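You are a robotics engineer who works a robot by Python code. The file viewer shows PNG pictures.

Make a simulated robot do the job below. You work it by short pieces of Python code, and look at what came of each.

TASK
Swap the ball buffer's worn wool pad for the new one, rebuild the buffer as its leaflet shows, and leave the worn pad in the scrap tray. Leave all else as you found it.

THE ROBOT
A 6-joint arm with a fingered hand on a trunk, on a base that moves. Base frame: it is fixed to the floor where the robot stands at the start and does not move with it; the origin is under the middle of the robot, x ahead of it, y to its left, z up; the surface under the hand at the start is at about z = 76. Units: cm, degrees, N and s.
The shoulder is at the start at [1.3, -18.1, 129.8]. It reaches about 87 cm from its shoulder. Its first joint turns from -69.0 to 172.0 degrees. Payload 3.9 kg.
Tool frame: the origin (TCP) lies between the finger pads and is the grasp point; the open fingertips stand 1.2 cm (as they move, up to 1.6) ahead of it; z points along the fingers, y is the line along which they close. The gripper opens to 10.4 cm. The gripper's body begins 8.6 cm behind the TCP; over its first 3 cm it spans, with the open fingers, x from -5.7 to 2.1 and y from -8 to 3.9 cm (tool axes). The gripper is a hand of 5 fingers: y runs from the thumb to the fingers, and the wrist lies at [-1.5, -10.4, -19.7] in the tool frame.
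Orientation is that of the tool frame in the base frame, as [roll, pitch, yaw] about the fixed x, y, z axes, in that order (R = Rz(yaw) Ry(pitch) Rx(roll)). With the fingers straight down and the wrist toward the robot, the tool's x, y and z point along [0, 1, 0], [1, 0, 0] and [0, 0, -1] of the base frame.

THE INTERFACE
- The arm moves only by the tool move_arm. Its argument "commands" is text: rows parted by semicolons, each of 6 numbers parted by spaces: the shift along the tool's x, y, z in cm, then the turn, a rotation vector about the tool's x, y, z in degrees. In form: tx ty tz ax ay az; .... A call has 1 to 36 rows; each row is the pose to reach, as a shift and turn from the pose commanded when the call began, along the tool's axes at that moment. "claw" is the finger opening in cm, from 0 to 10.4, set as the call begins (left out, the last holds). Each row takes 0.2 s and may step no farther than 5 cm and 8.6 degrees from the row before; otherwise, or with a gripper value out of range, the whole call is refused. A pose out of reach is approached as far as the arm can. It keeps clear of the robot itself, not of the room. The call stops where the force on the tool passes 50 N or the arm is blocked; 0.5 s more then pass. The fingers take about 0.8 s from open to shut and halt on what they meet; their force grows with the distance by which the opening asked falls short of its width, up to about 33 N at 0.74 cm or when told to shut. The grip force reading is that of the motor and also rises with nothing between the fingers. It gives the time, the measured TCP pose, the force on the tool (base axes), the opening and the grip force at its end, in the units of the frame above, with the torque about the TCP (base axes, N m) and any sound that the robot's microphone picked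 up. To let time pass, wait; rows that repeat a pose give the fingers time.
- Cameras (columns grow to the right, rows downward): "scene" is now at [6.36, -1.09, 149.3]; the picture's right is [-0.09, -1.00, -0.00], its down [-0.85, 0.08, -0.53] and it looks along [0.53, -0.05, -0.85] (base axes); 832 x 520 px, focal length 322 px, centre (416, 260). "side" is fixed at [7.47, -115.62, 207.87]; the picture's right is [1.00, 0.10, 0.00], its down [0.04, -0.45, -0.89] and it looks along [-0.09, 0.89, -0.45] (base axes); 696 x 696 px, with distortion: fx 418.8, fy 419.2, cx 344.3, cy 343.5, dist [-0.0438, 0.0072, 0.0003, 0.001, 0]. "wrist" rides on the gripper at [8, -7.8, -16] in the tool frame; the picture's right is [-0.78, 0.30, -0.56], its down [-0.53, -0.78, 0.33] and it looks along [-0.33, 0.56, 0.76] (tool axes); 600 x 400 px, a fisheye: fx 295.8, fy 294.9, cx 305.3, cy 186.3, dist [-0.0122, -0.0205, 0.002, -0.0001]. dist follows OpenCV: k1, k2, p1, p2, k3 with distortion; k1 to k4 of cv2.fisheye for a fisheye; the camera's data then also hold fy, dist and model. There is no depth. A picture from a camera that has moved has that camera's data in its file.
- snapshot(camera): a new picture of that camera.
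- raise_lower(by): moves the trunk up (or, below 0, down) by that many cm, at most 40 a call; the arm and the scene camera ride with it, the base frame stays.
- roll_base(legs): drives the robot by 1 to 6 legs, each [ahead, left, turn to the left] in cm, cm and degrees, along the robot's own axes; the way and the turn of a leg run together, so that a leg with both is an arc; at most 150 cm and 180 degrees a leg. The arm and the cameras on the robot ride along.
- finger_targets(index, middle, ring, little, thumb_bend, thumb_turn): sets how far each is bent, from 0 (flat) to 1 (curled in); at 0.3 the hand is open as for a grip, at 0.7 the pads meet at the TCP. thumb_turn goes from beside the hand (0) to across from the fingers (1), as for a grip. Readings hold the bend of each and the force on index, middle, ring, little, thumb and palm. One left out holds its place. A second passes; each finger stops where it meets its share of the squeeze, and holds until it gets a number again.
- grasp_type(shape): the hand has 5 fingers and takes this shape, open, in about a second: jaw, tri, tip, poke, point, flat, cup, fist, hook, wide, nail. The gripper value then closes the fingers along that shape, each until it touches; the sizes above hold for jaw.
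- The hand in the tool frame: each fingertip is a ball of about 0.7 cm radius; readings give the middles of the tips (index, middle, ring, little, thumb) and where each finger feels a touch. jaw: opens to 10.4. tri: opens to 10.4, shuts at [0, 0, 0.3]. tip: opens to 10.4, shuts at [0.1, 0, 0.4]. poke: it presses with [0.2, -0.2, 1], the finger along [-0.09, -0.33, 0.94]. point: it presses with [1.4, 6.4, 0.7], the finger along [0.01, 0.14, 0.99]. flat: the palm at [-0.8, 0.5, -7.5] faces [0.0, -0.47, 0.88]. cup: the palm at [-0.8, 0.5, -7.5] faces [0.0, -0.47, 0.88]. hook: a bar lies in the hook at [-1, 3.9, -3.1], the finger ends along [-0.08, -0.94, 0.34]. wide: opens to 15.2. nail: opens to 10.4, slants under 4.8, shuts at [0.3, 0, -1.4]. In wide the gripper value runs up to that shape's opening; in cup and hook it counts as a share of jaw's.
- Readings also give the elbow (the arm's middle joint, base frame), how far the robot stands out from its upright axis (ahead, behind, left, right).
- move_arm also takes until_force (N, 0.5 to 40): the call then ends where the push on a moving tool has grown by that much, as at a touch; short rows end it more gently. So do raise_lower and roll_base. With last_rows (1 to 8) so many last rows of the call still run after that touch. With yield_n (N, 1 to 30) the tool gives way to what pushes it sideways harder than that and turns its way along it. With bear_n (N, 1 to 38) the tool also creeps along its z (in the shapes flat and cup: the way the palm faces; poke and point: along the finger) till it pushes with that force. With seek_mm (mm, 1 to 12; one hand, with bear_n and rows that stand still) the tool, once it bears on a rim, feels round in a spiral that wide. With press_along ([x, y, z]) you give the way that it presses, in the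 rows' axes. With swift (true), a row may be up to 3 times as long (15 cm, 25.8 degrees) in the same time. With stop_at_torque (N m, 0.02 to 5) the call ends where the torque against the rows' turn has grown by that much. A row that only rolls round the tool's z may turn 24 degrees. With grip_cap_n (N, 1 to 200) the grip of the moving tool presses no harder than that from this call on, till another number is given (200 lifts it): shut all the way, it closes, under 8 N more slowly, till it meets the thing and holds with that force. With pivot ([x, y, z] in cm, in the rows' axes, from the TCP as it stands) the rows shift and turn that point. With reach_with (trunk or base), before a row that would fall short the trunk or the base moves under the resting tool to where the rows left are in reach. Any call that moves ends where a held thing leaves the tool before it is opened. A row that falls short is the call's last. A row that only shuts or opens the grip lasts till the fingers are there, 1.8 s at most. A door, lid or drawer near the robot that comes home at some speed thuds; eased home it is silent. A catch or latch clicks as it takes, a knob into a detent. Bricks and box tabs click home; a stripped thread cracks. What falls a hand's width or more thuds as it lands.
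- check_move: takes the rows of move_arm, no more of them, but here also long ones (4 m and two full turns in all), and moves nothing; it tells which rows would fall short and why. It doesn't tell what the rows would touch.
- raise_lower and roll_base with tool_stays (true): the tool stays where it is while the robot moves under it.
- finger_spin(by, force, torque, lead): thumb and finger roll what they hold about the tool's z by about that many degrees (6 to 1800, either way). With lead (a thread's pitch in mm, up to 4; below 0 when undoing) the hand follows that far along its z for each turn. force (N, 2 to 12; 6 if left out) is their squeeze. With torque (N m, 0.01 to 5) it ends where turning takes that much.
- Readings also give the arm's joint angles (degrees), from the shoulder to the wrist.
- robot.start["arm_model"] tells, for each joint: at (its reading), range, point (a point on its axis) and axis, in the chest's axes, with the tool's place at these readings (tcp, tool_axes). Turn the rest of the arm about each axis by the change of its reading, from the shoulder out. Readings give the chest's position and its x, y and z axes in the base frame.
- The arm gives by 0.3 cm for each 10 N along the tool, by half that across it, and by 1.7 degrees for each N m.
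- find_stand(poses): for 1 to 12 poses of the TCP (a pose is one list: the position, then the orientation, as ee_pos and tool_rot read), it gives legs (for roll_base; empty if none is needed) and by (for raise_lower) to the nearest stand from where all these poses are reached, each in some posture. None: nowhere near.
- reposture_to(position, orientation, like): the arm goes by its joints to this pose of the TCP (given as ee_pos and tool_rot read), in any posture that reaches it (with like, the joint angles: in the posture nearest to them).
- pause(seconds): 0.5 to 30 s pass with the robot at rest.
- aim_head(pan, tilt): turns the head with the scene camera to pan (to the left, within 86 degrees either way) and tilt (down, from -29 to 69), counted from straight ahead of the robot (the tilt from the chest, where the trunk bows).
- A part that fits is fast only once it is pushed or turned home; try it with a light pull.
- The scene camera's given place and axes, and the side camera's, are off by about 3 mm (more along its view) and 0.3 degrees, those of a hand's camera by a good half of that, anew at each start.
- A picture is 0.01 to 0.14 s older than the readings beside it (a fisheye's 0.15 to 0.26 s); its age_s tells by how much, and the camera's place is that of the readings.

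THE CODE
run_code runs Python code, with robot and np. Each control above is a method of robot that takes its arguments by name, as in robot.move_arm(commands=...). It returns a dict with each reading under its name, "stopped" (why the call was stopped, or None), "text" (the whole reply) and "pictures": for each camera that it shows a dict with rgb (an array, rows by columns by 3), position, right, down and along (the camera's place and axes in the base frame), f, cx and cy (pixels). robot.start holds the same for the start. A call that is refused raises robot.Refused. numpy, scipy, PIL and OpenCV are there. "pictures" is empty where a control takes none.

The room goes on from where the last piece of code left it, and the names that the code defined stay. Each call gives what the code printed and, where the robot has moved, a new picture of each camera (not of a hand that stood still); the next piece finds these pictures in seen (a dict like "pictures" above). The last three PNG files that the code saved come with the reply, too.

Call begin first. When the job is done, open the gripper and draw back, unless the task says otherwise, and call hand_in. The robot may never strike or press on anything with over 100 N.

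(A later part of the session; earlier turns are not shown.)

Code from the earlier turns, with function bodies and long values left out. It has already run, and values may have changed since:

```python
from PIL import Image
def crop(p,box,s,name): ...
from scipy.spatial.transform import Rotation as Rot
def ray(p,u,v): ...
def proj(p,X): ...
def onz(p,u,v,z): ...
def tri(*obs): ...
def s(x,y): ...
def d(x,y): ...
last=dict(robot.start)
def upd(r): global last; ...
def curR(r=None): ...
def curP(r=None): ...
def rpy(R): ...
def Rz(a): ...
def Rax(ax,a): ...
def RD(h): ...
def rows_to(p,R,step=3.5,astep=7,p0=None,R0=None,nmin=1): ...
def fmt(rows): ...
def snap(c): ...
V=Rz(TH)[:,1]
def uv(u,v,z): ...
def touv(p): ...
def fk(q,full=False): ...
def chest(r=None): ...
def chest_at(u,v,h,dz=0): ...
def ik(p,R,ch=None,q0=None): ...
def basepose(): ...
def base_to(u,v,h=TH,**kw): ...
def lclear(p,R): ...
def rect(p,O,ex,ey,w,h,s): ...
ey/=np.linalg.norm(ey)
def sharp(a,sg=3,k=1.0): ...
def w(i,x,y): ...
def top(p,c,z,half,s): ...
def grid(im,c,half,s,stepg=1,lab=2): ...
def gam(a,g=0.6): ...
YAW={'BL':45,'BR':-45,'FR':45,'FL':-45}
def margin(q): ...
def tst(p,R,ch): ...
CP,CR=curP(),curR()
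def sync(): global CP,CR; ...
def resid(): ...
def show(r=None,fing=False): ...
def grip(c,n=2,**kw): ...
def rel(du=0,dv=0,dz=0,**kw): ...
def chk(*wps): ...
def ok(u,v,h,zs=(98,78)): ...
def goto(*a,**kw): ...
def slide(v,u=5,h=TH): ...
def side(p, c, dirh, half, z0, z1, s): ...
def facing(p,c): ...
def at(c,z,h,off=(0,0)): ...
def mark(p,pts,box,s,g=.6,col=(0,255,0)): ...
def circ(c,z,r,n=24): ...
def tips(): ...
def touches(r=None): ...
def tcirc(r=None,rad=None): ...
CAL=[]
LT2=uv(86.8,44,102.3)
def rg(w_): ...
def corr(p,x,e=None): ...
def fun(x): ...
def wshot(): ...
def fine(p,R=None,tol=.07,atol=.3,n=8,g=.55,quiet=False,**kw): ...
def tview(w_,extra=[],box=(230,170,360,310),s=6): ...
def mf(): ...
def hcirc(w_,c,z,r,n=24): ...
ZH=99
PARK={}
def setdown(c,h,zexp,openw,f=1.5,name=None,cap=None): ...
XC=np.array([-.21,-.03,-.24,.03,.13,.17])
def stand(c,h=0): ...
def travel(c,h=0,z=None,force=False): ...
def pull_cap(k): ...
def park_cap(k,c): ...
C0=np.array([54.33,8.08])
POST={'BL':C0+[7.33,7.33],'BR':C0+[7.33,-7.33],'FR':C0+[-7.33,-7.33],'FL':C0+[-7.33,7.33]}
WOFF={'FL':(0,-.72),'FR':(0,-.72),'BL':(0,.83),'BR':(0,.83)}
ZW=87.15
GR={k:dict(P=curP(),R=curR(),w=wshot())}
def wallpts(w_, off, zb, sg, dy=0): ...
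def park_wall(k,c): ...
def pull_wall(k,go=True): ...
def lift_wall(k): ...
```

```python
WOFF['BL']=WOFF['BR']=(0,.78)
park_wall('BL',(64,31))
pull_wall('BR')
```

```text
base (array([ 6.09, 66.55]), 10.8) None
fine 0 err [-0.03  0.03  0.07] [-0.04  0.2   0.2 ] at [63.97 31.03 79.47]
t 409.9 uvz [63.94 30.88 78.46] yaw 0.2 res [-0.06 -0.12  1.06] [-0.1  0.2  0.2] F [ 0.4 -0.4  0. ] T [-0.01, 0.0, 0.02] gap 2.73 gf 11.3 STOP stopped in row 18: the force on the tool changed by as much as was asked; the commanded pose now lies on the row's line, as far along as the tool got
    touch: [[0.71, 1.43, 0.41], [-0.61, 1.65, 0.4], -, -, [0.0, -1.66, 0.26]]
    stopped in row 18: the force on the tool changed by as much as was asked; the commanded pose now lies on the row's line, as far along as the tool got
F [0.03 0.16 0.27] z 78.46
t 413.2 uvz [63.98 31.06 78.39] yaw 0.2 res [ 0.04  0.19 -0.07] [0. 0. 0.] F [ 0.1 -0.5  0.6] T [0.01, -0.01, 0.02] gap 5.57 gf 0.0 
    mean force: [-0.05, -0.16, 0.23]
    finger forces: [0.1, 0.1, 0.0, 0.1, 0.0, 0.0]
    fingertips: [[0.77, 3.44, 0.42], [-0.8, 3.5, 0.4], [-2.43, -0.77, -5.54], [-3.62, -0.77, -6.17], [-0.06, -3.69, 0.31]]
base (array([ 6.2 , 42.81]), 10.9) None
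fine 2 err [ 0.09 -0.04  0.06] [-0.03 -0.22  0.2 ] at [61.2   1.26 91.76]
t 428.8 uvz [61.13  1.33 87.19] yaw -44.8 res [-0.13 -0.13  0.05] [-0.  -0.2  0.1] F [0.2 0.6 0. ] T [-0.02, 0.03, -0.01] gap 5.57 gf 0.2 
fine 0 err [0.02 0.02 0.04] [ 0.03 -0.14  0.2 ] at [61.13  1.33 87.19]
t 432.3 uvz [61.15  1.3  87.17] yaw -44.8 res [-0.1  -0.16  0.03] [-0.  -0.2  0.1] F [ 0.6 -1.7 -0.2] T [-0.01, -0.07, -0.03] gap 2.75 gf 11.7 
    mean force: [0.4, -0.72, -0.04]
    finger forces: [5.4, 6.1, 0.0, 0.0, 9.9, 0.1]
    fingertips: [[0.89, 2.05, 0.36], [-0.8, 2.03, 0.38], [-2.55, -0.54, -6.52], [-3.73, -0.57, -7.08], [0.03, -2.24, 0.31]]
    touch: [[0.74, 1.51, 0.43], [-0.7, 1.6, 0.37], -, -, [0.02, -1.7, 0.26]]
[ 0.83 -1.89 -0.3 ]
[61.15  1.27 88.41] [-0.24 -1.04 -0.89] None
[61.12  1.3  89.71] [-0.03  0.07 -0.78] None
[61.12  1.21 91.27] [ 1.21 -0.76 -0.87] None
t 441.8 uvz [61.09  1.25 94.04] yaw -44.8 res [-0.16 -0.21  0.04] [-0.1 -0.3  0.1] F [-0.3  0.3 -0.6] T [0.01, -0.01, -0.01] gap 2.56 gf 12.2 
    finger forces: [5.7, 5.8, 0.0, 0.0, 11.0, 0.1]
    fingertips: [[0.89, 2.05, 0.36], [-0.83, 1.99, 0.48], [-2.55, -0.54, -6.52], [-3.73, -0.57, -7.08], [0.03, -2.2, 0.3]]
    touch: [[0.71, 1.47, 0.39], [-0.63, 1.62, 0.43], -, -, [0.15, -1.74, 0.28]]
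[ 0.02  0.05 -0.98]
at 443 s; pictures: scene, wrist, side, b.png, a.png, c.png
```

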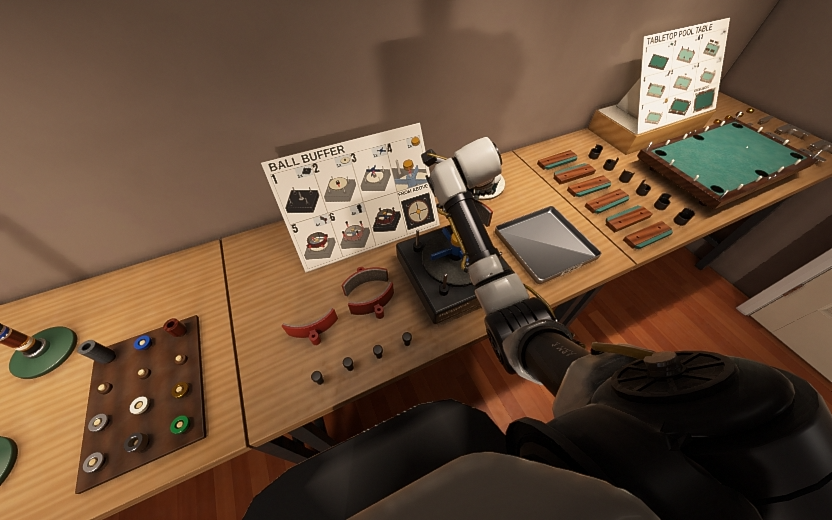

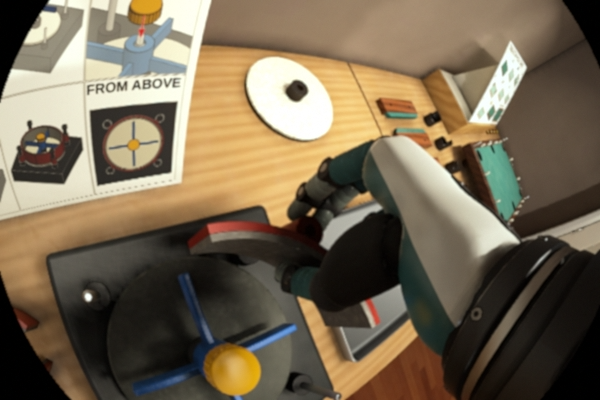

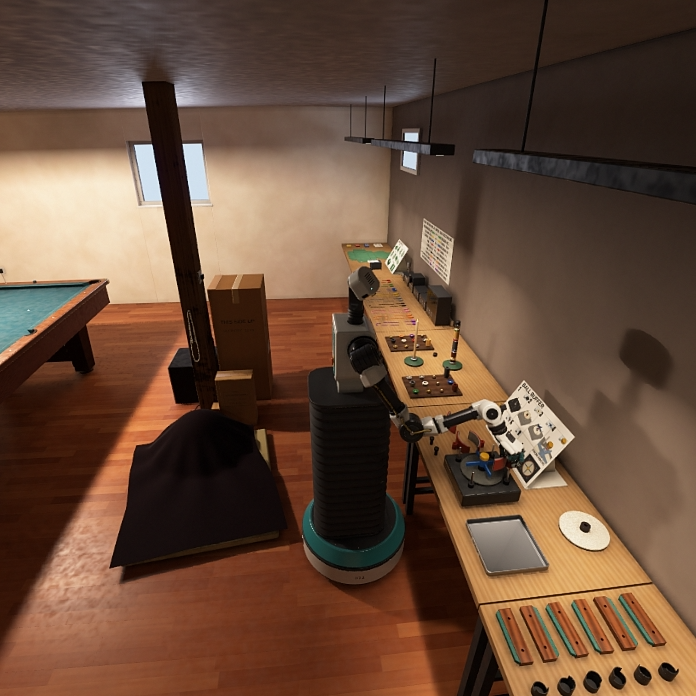

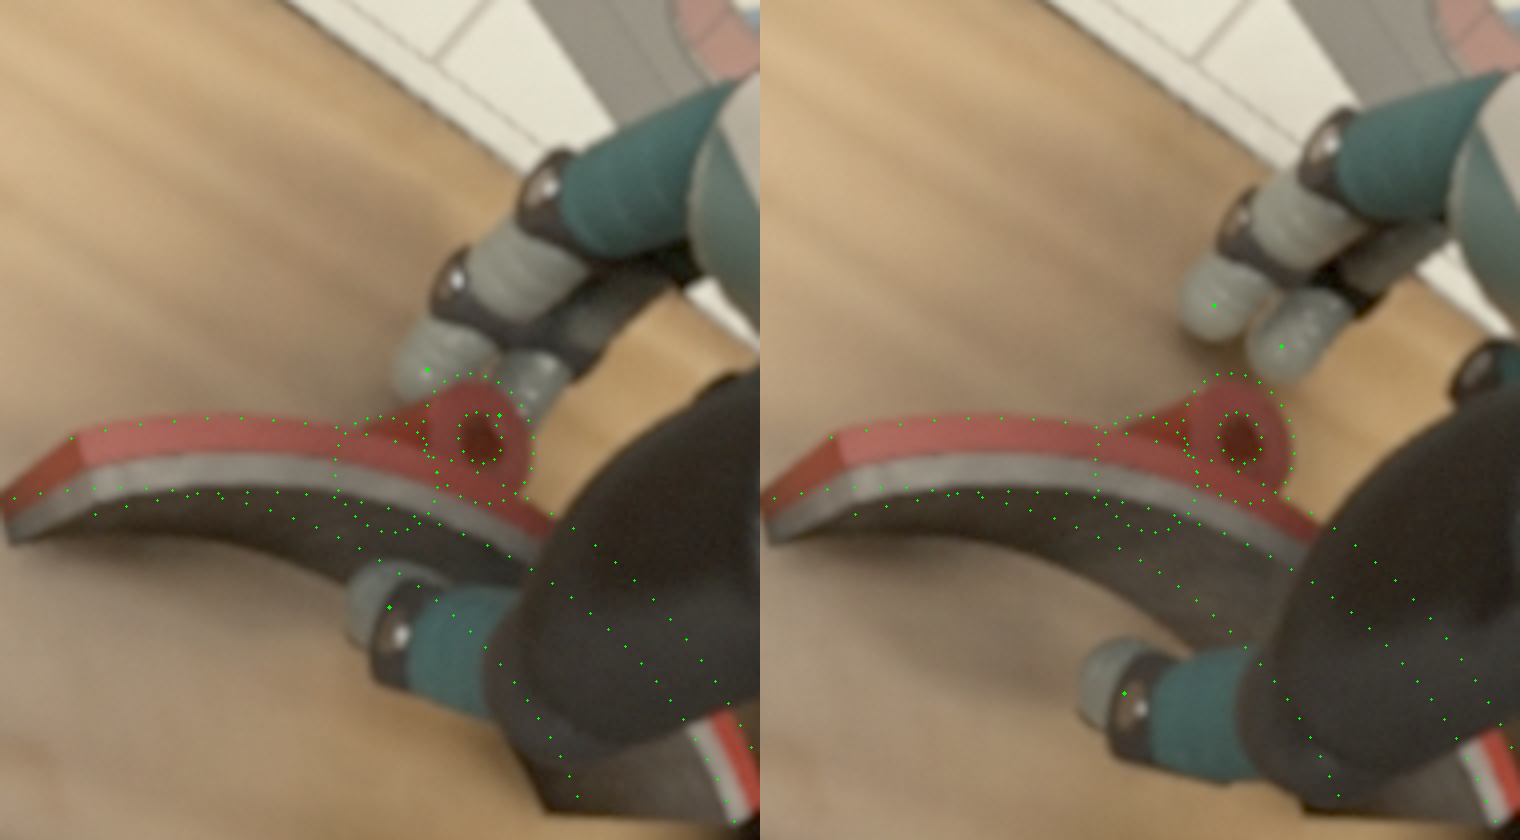

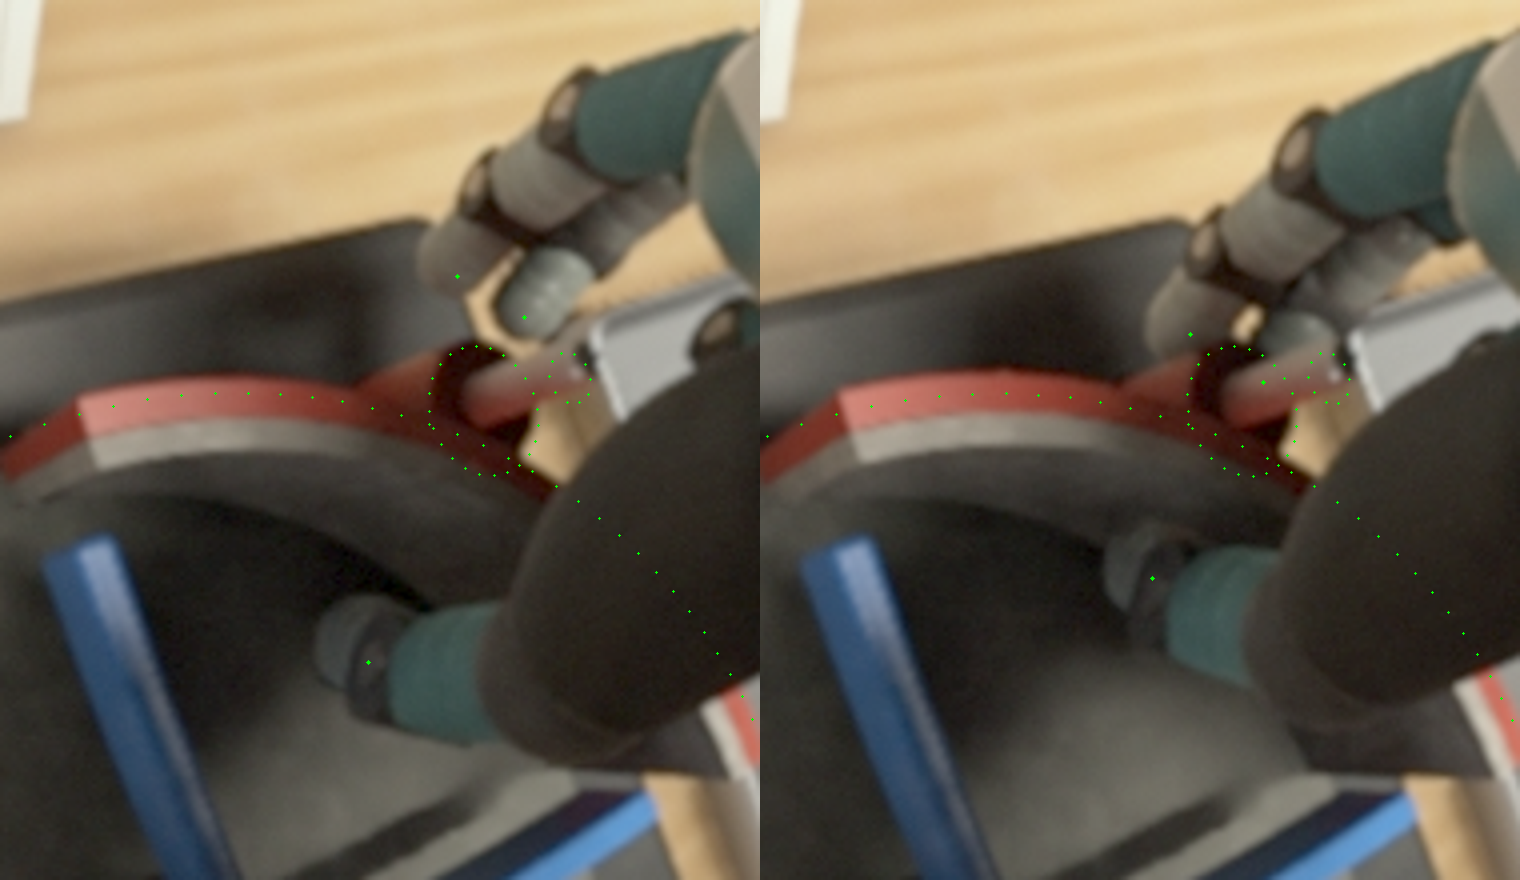

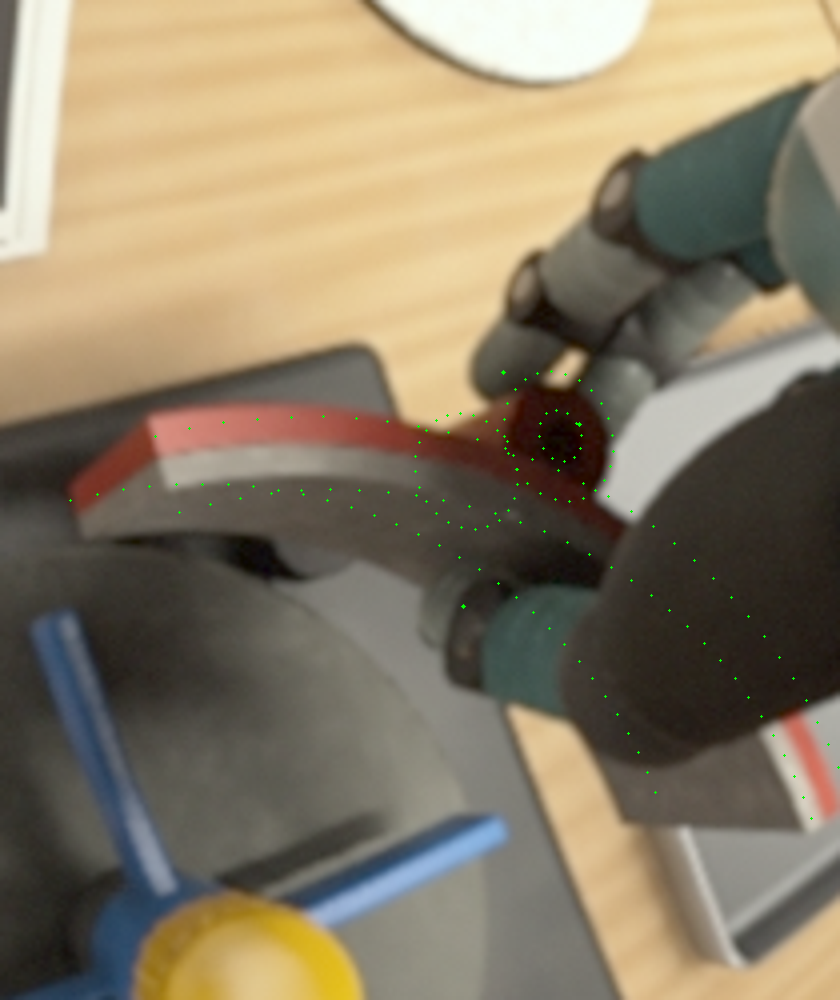

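```python
park_wall('BR',(64,47))
WW=[corr(x,XC) for x in CAL]+[GR[k]['w'] for k in GR]+[PARK[k]['w'] for k in PARK if 'w' in PARK[k]]
TT=[];RR=[]
for x in WW:
    Cm=np.array([x['right'],x['down'],x['along']]).T
    TT.append(x['R'].T@(x['position']-x['P']));RR.append(x['R'].T@Cm)
Rm=Rot.from_matrix(RR).mean().as_matrix();Tm=np.mean(TT,0)
for t,r in zip(TT,RR):print(t-Tm,np.degrees(Rot.from_matrix(r@Rm.T).as_rotvec()))
print(Tm)
```

```text
base (array([ 5.71, 79.82]), 11.2) None
fine 2 err [0.09 0.01 0.08] [-0.14  0.18 -0.  ] at [64.09 47.01 79.48]
t 458.4 uvz [63.96 47.12 78.33] yaw -0.0 res [0.03 0.07 0.79] [ 0.1  0.2 -0. ] F [-0.6 -0.6 -0.4] T [-0.02, -0.01, 0.0] gap 2.69 gf 12.1 STOP stopped in row 19: the force on the tool changed by as much as was asked; the commanded pose now lies on the row's line, as far along as the tool got
    touch: [[0.7, 1.53, 0.37], [-0.76, 1.43, 0.23], -, -, [0.06, -1.69, 0.35]]
    stopped in row 19: the force on the tool changed by as much as was asked; the commanded pose now lies on the row's line, as far along as the tool got
F [ 0.16 -0.13  0.59] z 78.33
t 461.7 uvz [63.95 47.13 78.32] yaw -0.0 res [-0.01  0.01 -0.01] [0. 0. 0.] F [ 0.3 -0.1  0. ] T [0.01, 0.01, -0.01] gap 5.62 gf 0.1 
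    mean force: [-0.16, 0.09, 0.24]
    finger forces: [0.1, 0.0, 0.0, 0.0, 0.0, 0.1]
    fingertips: [[0.88, 3.45, 0.4], [-0.9, 3.47, 0.45], [-2.52, -0.73, -5.43], [-3.59, -0.84, -6.22], [0.03, -3.55, 0.28]]
[0.04 0.02 0.08] [-0.09  0.08 -0.01]
[ 0.13 -0.06  0.17] [-0.12  0.01  0.12]
[ 0.07  0.1  -0.01] [0.11 0.01 0.13]
[-0.09 -0.17  0.08] [-0.12  0.01  0.07]
[-0.07 -0.12  0.01] [-0.08 -0.03  0.04]
[-0.01  0.2  -0.01] [ 0.16 -0.11  0.05]
[0.02 0.11 0.08] [ 0.07  0.12 -0.16]
[ 0.   -0.03 -0.1 ] [0.06 0.09 0.07]
[-0.06 -0.03  0.03] [-0.08 -0.08 -0.12]
[ 0.19  0.03 -0.14] [-0.07 -0.1  -0.09]
[-0.05  0.06 -0.08] [-0.03  0.07 -0.01]
[-0.06  0.03 -0.04] [0.09 0.   0.11]
[ 0.09  0.11 -0.03] [ 0.04 -0.09 -0.06]
[-0.19 -0.16 -0.04] [ 0.1   0.15 -0.07]
[ 0.12 -0.06 -0.14] [-0.02 -0.19  0.03]
[-0.13  0.02  0.06] [-0.07  0.12 -0.02]
[ 0.01 -0.04  0.07] [ 0.05 -0.06 -0.08]
[  8.25  -7.86 -16.14]
at 465 s; pictures: scene, wrist, side, b.png
```

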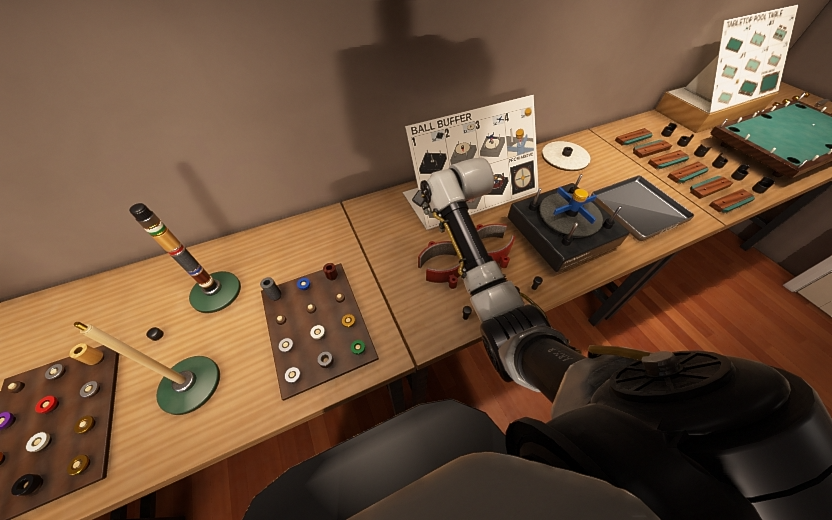

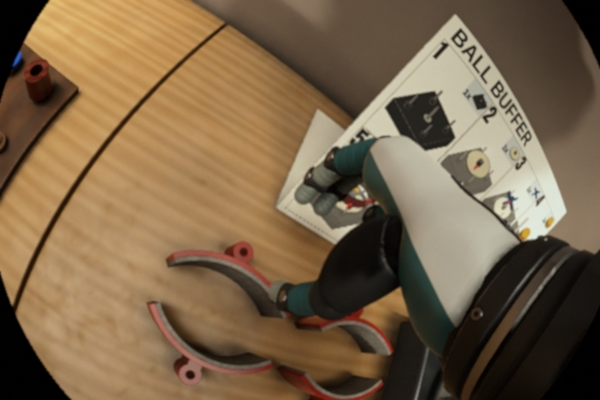

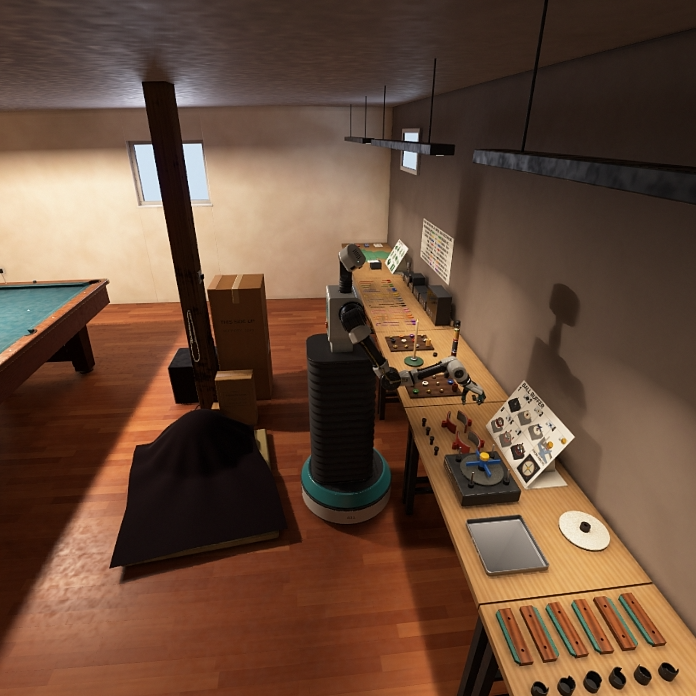

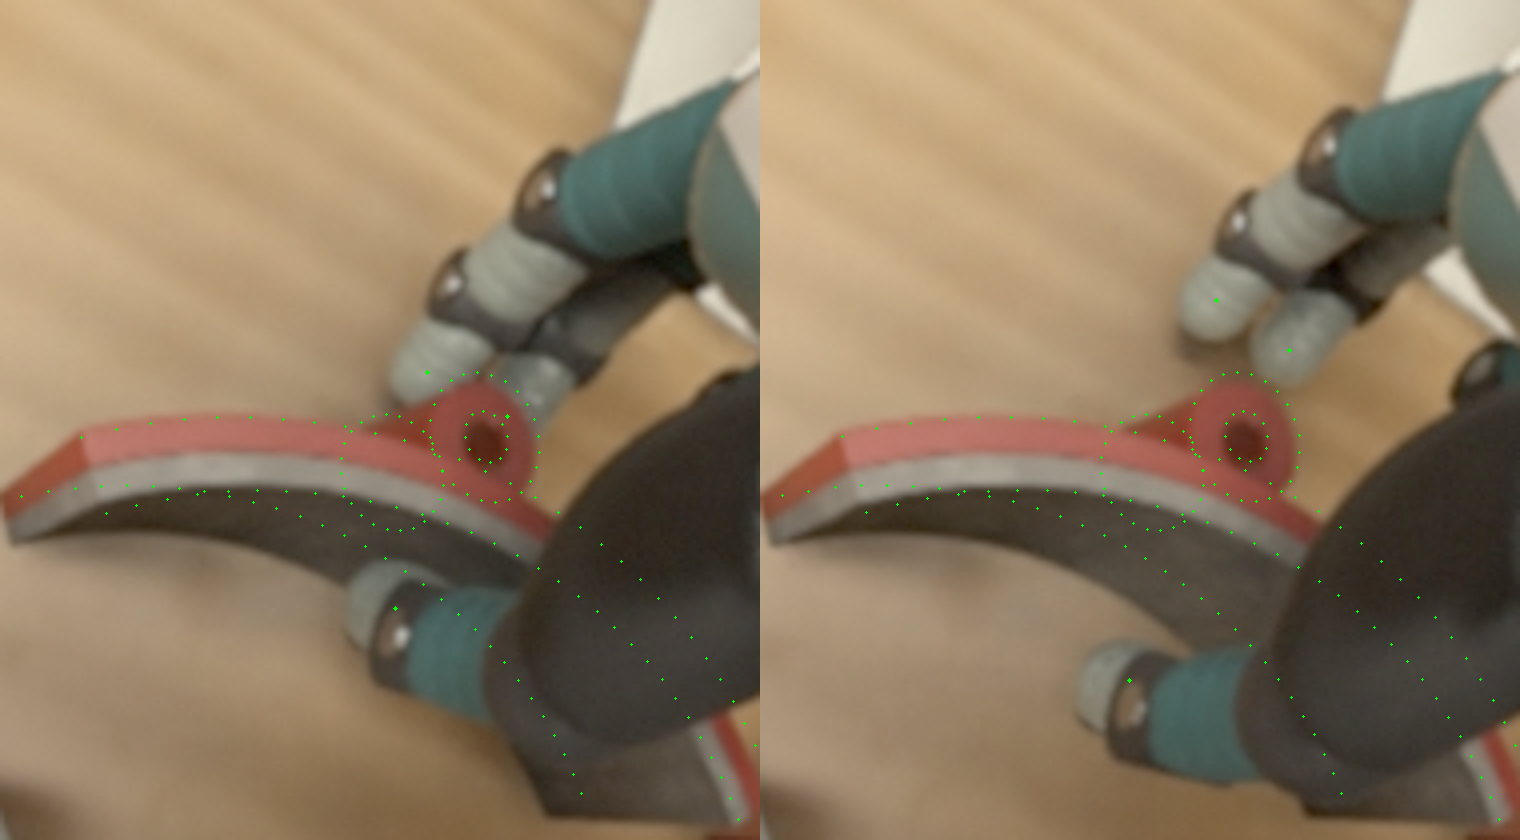

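```python
def wshot():
    upd(robot.pause(seconds=.5)); q=corr(snap('wrist'),XC)
    Cm=np.array([q['right'],q['down'],q['along']]).T
    R=Rot.from_matrix([curR(),Cm@Rm.T]).mean().as_matrix()
    P_=.5*(curP()+q['position']-R@Tm)
    q['P']=P_;q['R']=R;q['position']=P_+R@Tm;q['right'],q['down'],q['along']=(R@Rm).T
    q['tips']=P_+np.array(last['fingertips'])@R.T; return q
travel(C0+[0,-6],0)
goto(*at((55,-11),ZH,35),quiet=True)
print(chk(at((55,-11),85,35))['text'])
goto(*at((55,-11),85,35))
w_=wshot();WS2=w_
Image.fromarray(side(w_,C0,facing(w_,C0),9,80,94,70)).save('a.png')
print(touv(w_['position']))
```

```text
base (array([ 4.32, 36.28]), 11.3) None
every row is in reach
fingertips at the last pose, as now bent (base frame): [[57.8, 3.0, 84.5], [59.1, 1.7, 84.5], [57.4, -2.4, 90.4], [58.0, -3.3, 91.1], [53.6, -2.8, 84.6]]
t 474.8 uvz [ 54.87 -10.8   84.87] yaw 35.2 res [-0.13  0.2  -0.13] [ 0.  -0.1  0.2] F [ 0.7  0.4 -0.6] T [-0.01, 0.02, 0.0] gap 5.62 gf 0.1 
[ 43.62  -8.58 100.97]
at 475 s; pictures: scene, wrist, side, a.png
```

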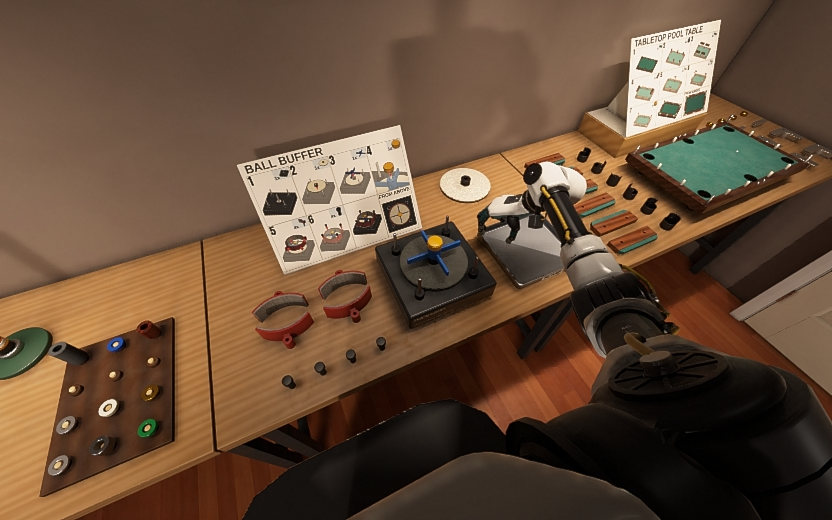

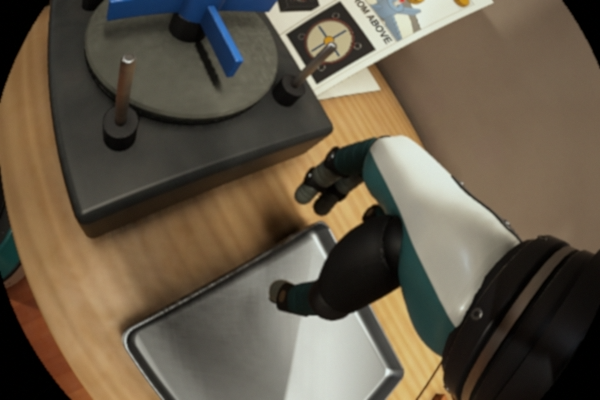

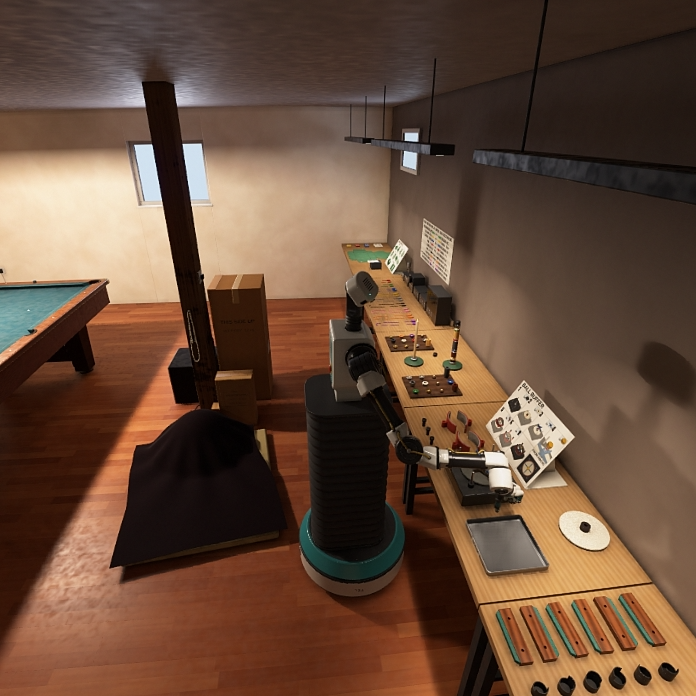

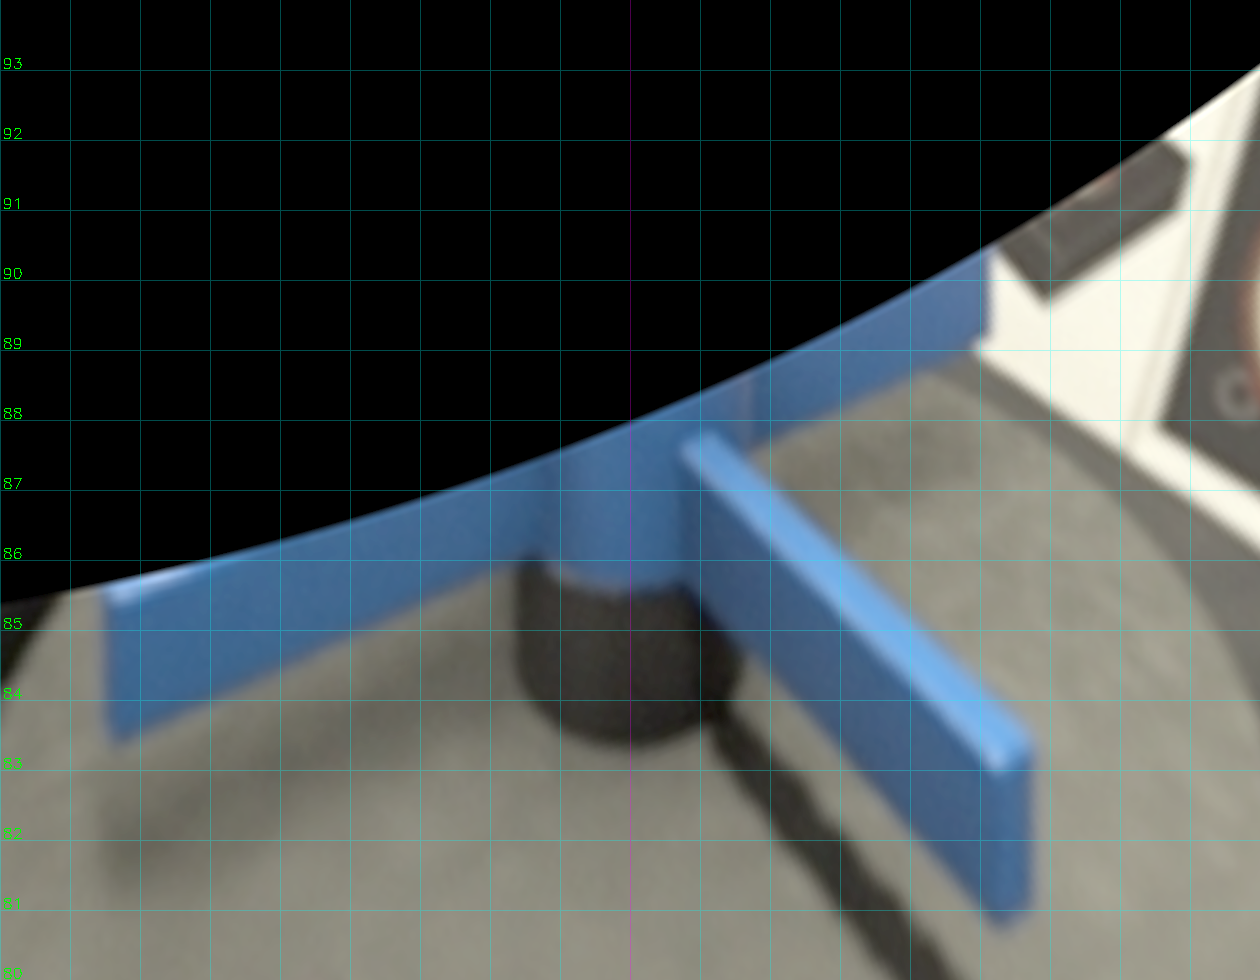

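```python
goto(*at((53,-8),89,50))
goto(*at((51,-3),94,45))
w_=wshot();WS2=w_
Image.fromarray(side(w_,C0,facing(w_,C0),9,80,94,70)).save('a.png')
print(touv(w_['position']))
```

```text
t 476.5 uvz [53.   -7.83 88.91] yaw 50.1 res [ 0.    0.17 -0.09] [-0.1  0.2  0.1] F [ 0.2 -0.5  0. ] T [-0.01, 0.03, 0.01] gap 5.62 gf 0.0 
t 477.7 uvz [50.71 -2.91 93.83] yaw 44.9 res [-0.29  0.09 -0.17] [ 0.1  0.1 -0.1] F [-0.8  0.3  0.3] T [-0.01, 0.01, -0.01] gap 5.62 gf 0.1 
[ 39.32  -2.64 109.9 ]
at 478 s; pictures: scene, wrist, side, a.png
```

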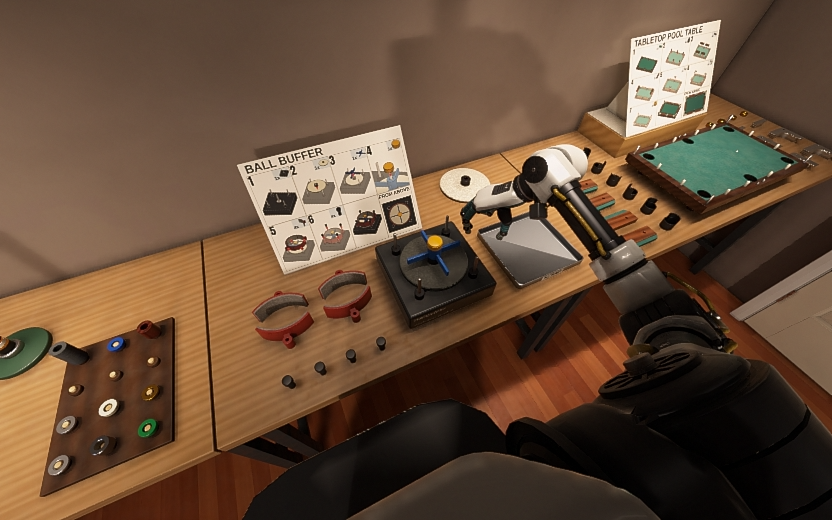

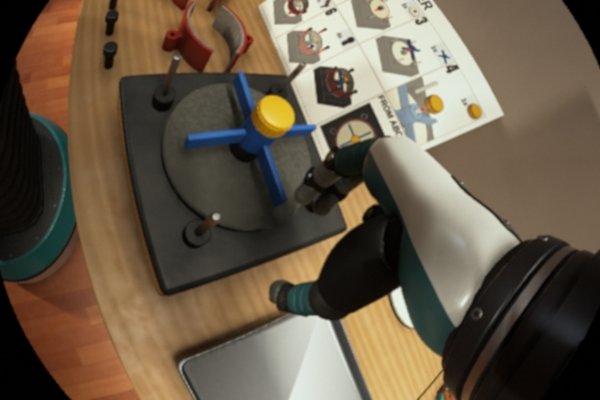

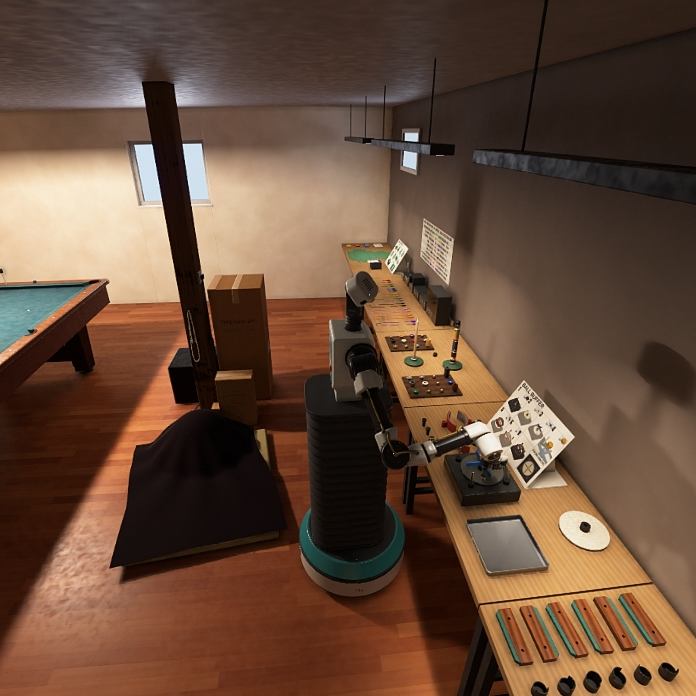

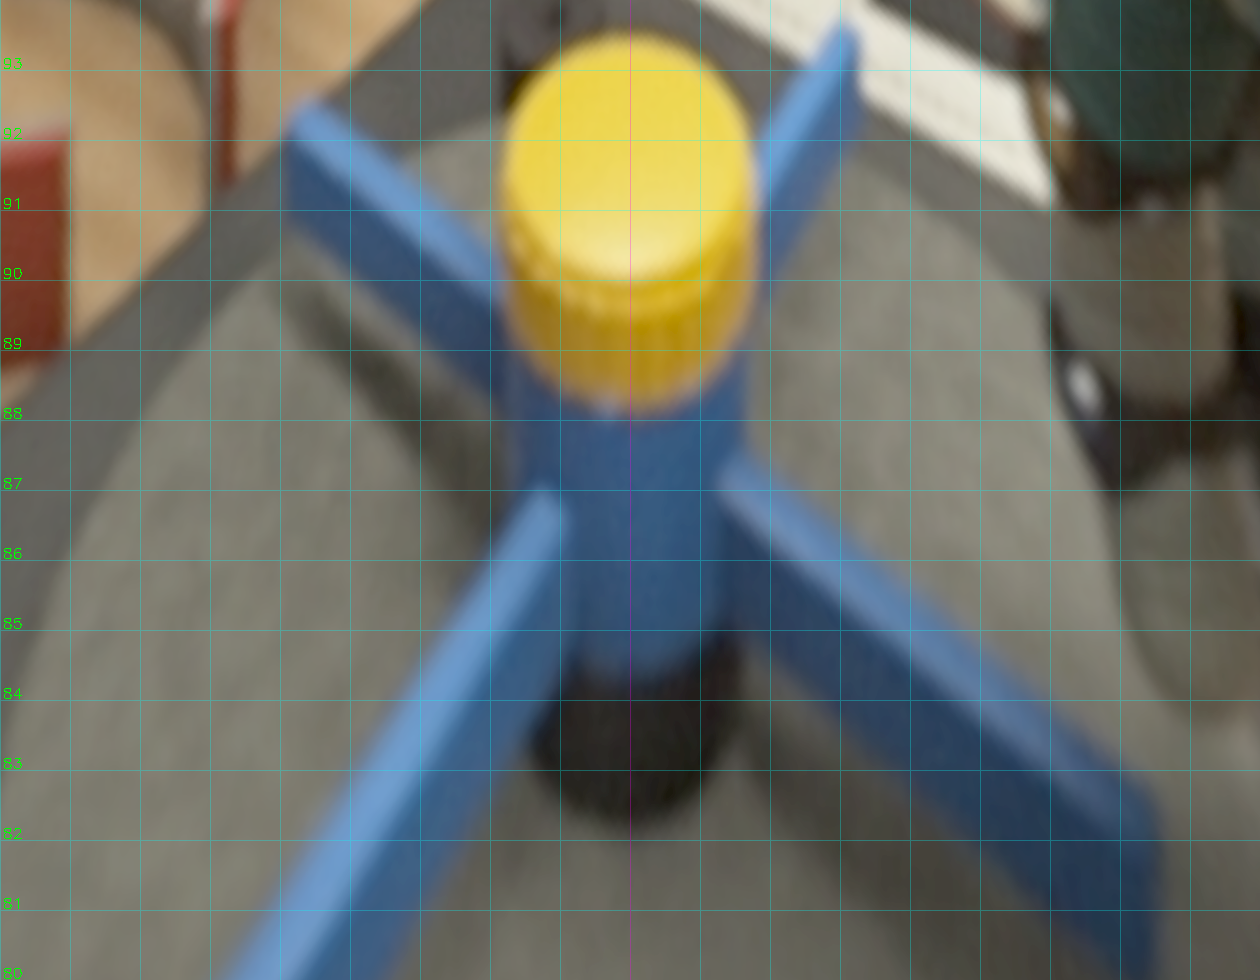

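```python
goto(*at((53,0),97,20),quiet=True)
travel(C0,0,force=True)
goto(*at(C0,94,0),claw=5.4,quiet=True)
fine(*at(C0,91.4,0,(0,.08)))
w0=wshot()
grip(0,n=7,grip_cap_n=14)
c_,r_=tcirc();print('touch circ',c_,r_,touv(curP()+curR()@np.r_[c_,0]));print(mf())
r=rel(dz=1.0,step=.15,until_force=14,fing=True);print(mf())
w1=wshot()
Image.fromarray(np.hstack([tview(x,[circ(C0,91.8,1.8),circ(C0,90.2,1.8)],(210,170,350,310),5) for x in(w0,w1)])).save('a.png')
```

```text
base (array([ 4.67, 42.45]), 11.4) None
fine 7 err [-0.03  0.16  0.05] [ 0.18  0.14 -0.2 ] at [54.22  8.24 91.45]
t 493.3 uvz [54.27  8.23 91.4 ] yaw -0.2 res [ 0.09  0.15 -0.22] [ 0.3  0.3 -0.5] F [ 2.9 -0.3 -0.8] T [-0.05, -0.06, -0.01] gap 2.8 gf 11.1 
    mean force: [1.25, 0.11, 0.13]
    finger forces: [4.8, 5.1, 0.0, 0.0, 7.8, 0.0]
    fingertips: [[0.9, 2.04, 0.44], [-0.8, 2.12, 0.41], [-2.47, -0.49, -6.64], [-3.75, -0.59, -7.01], [0.17, -2.2, 0.33]]
    touch: [[0.71, 1.65, 0.35], [-0.7, 1.7, 0.44], -, -, [-0.1, -1.59, 0.29]]
touch circ [-0.05  0.12] 1.7095220989275408 [54.39  8.18 91.4 ]
[ 1.84 -0.02 -0.12]
t 496.1 uvz [54.26  8.25 91.54] yaw 0.3 res [ 0.09  0.17 -1.08] [0.3 0.3 0. ] F [ 3.2 -1.1 -4.2] T [-0.03, 0.0, -0.02] gap 2.65 gf 14.2 STOP stopped in row 7: the force on the tool changed by as much as was asked; the commanded pose now lies on the row's line, as far along as the tool got
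    finger forces: [6.5, 7.0, 0.1, 0.0, 10.3, 0.0]
    fingertips: [[0.87, 2.08, 0.37], [-0.94, 2.1, 0.36], [-2.47, -0.49, -6.64], [-3.75, -0.59, -7.01], [-0.03, -2.03, 0.31]]
    touch: [[0.7, 1.66, 0.28], [-0.84, 1.7, 0.4], -, -, [-0.09, -1.54, 0.3]]
    stopped in row 7: the force on the tool changed by as much as was asked; the commanded pose now lies on the row's line, as far along as the tool got
[ 2.88  0.   -4.4 ]
at 497 s; pictures: scene, wrist, side, a.png
```

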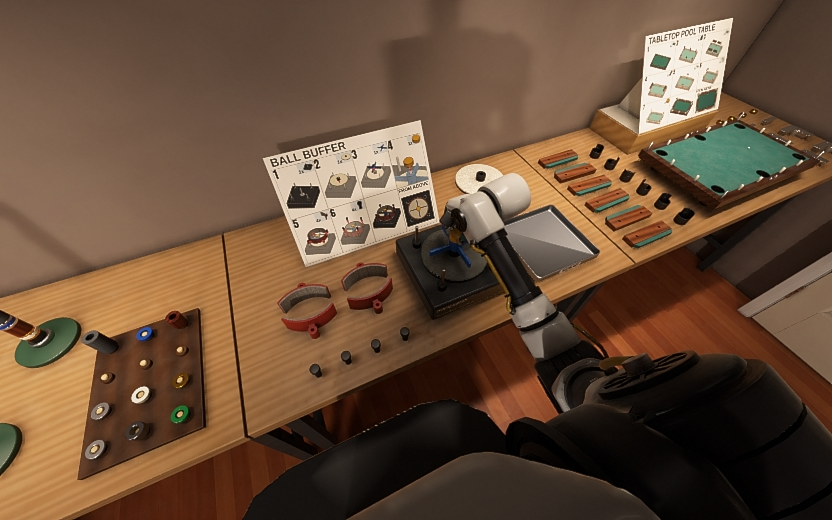

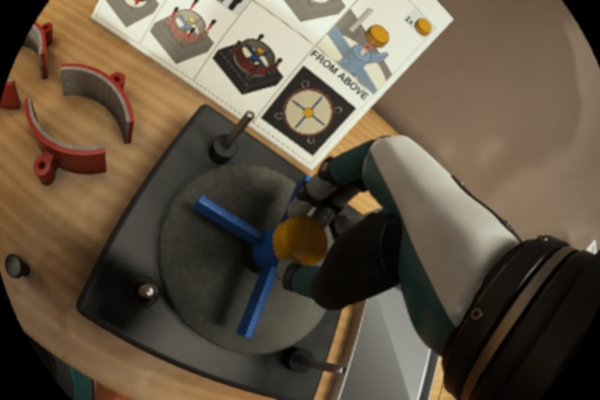

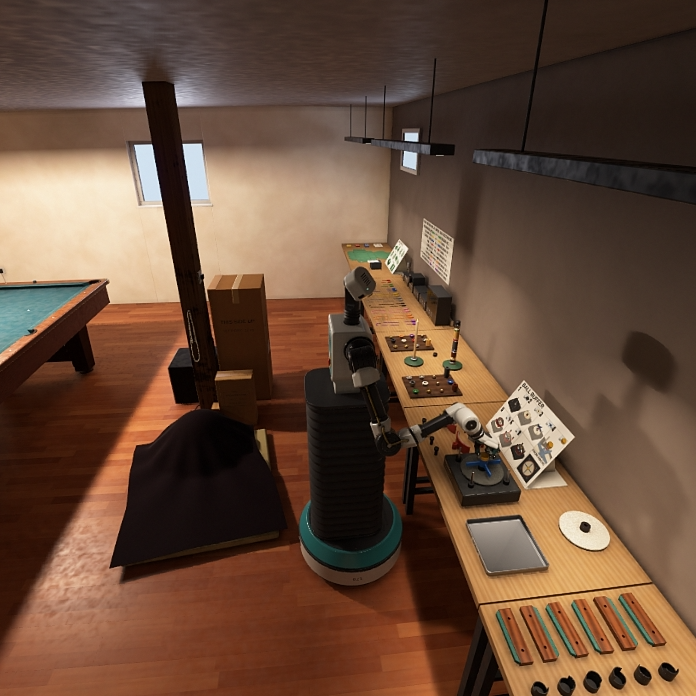

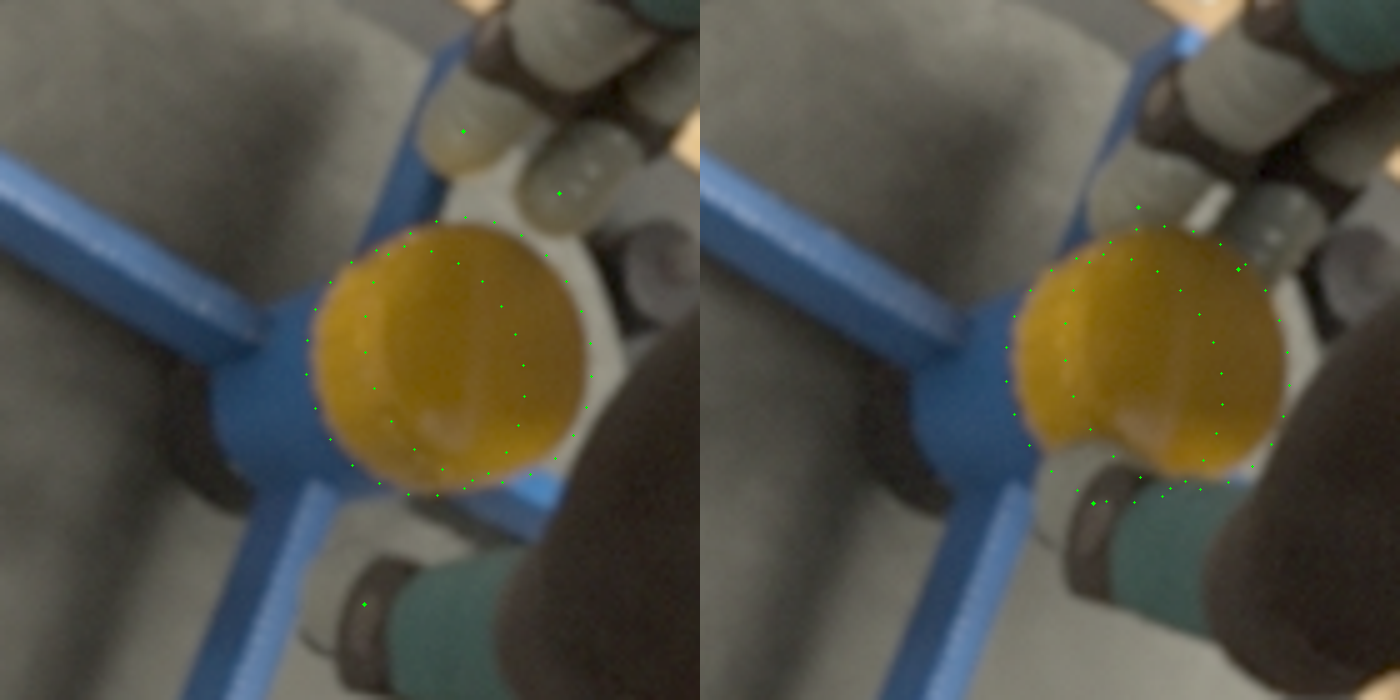

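```python
rel(du=.08,dz=-.1);print(mf())
ims=[]
for i in(1,2,4):
    ims.append(sharp(rect(corr(CAL[i],XC),LT2-V*30+ey*3,-V,ey,12,14,48),5))
Image.fromarray(np.hstack(ims)).save('a.png')
```

```text
t 497.6 uvz [54.29  8.22 91.52] yaw 0.3 res [-0.05 -0.03  0.08] [-0.2 -0.2 -0. ] F [ 0.7  2.2 -3.8] T [0.01, 0.02, -0.06] gap 2.73 gf 13.5 
    touch: [[0.72, 1.63, 0.38], [-0.85, 1.68, 0.38], -, -, [-0.14, -1.64, 0.26]]
[ 0.75  2.53 -3.56]
at 498 s; pictures: scene, wrist, side, a.png
```

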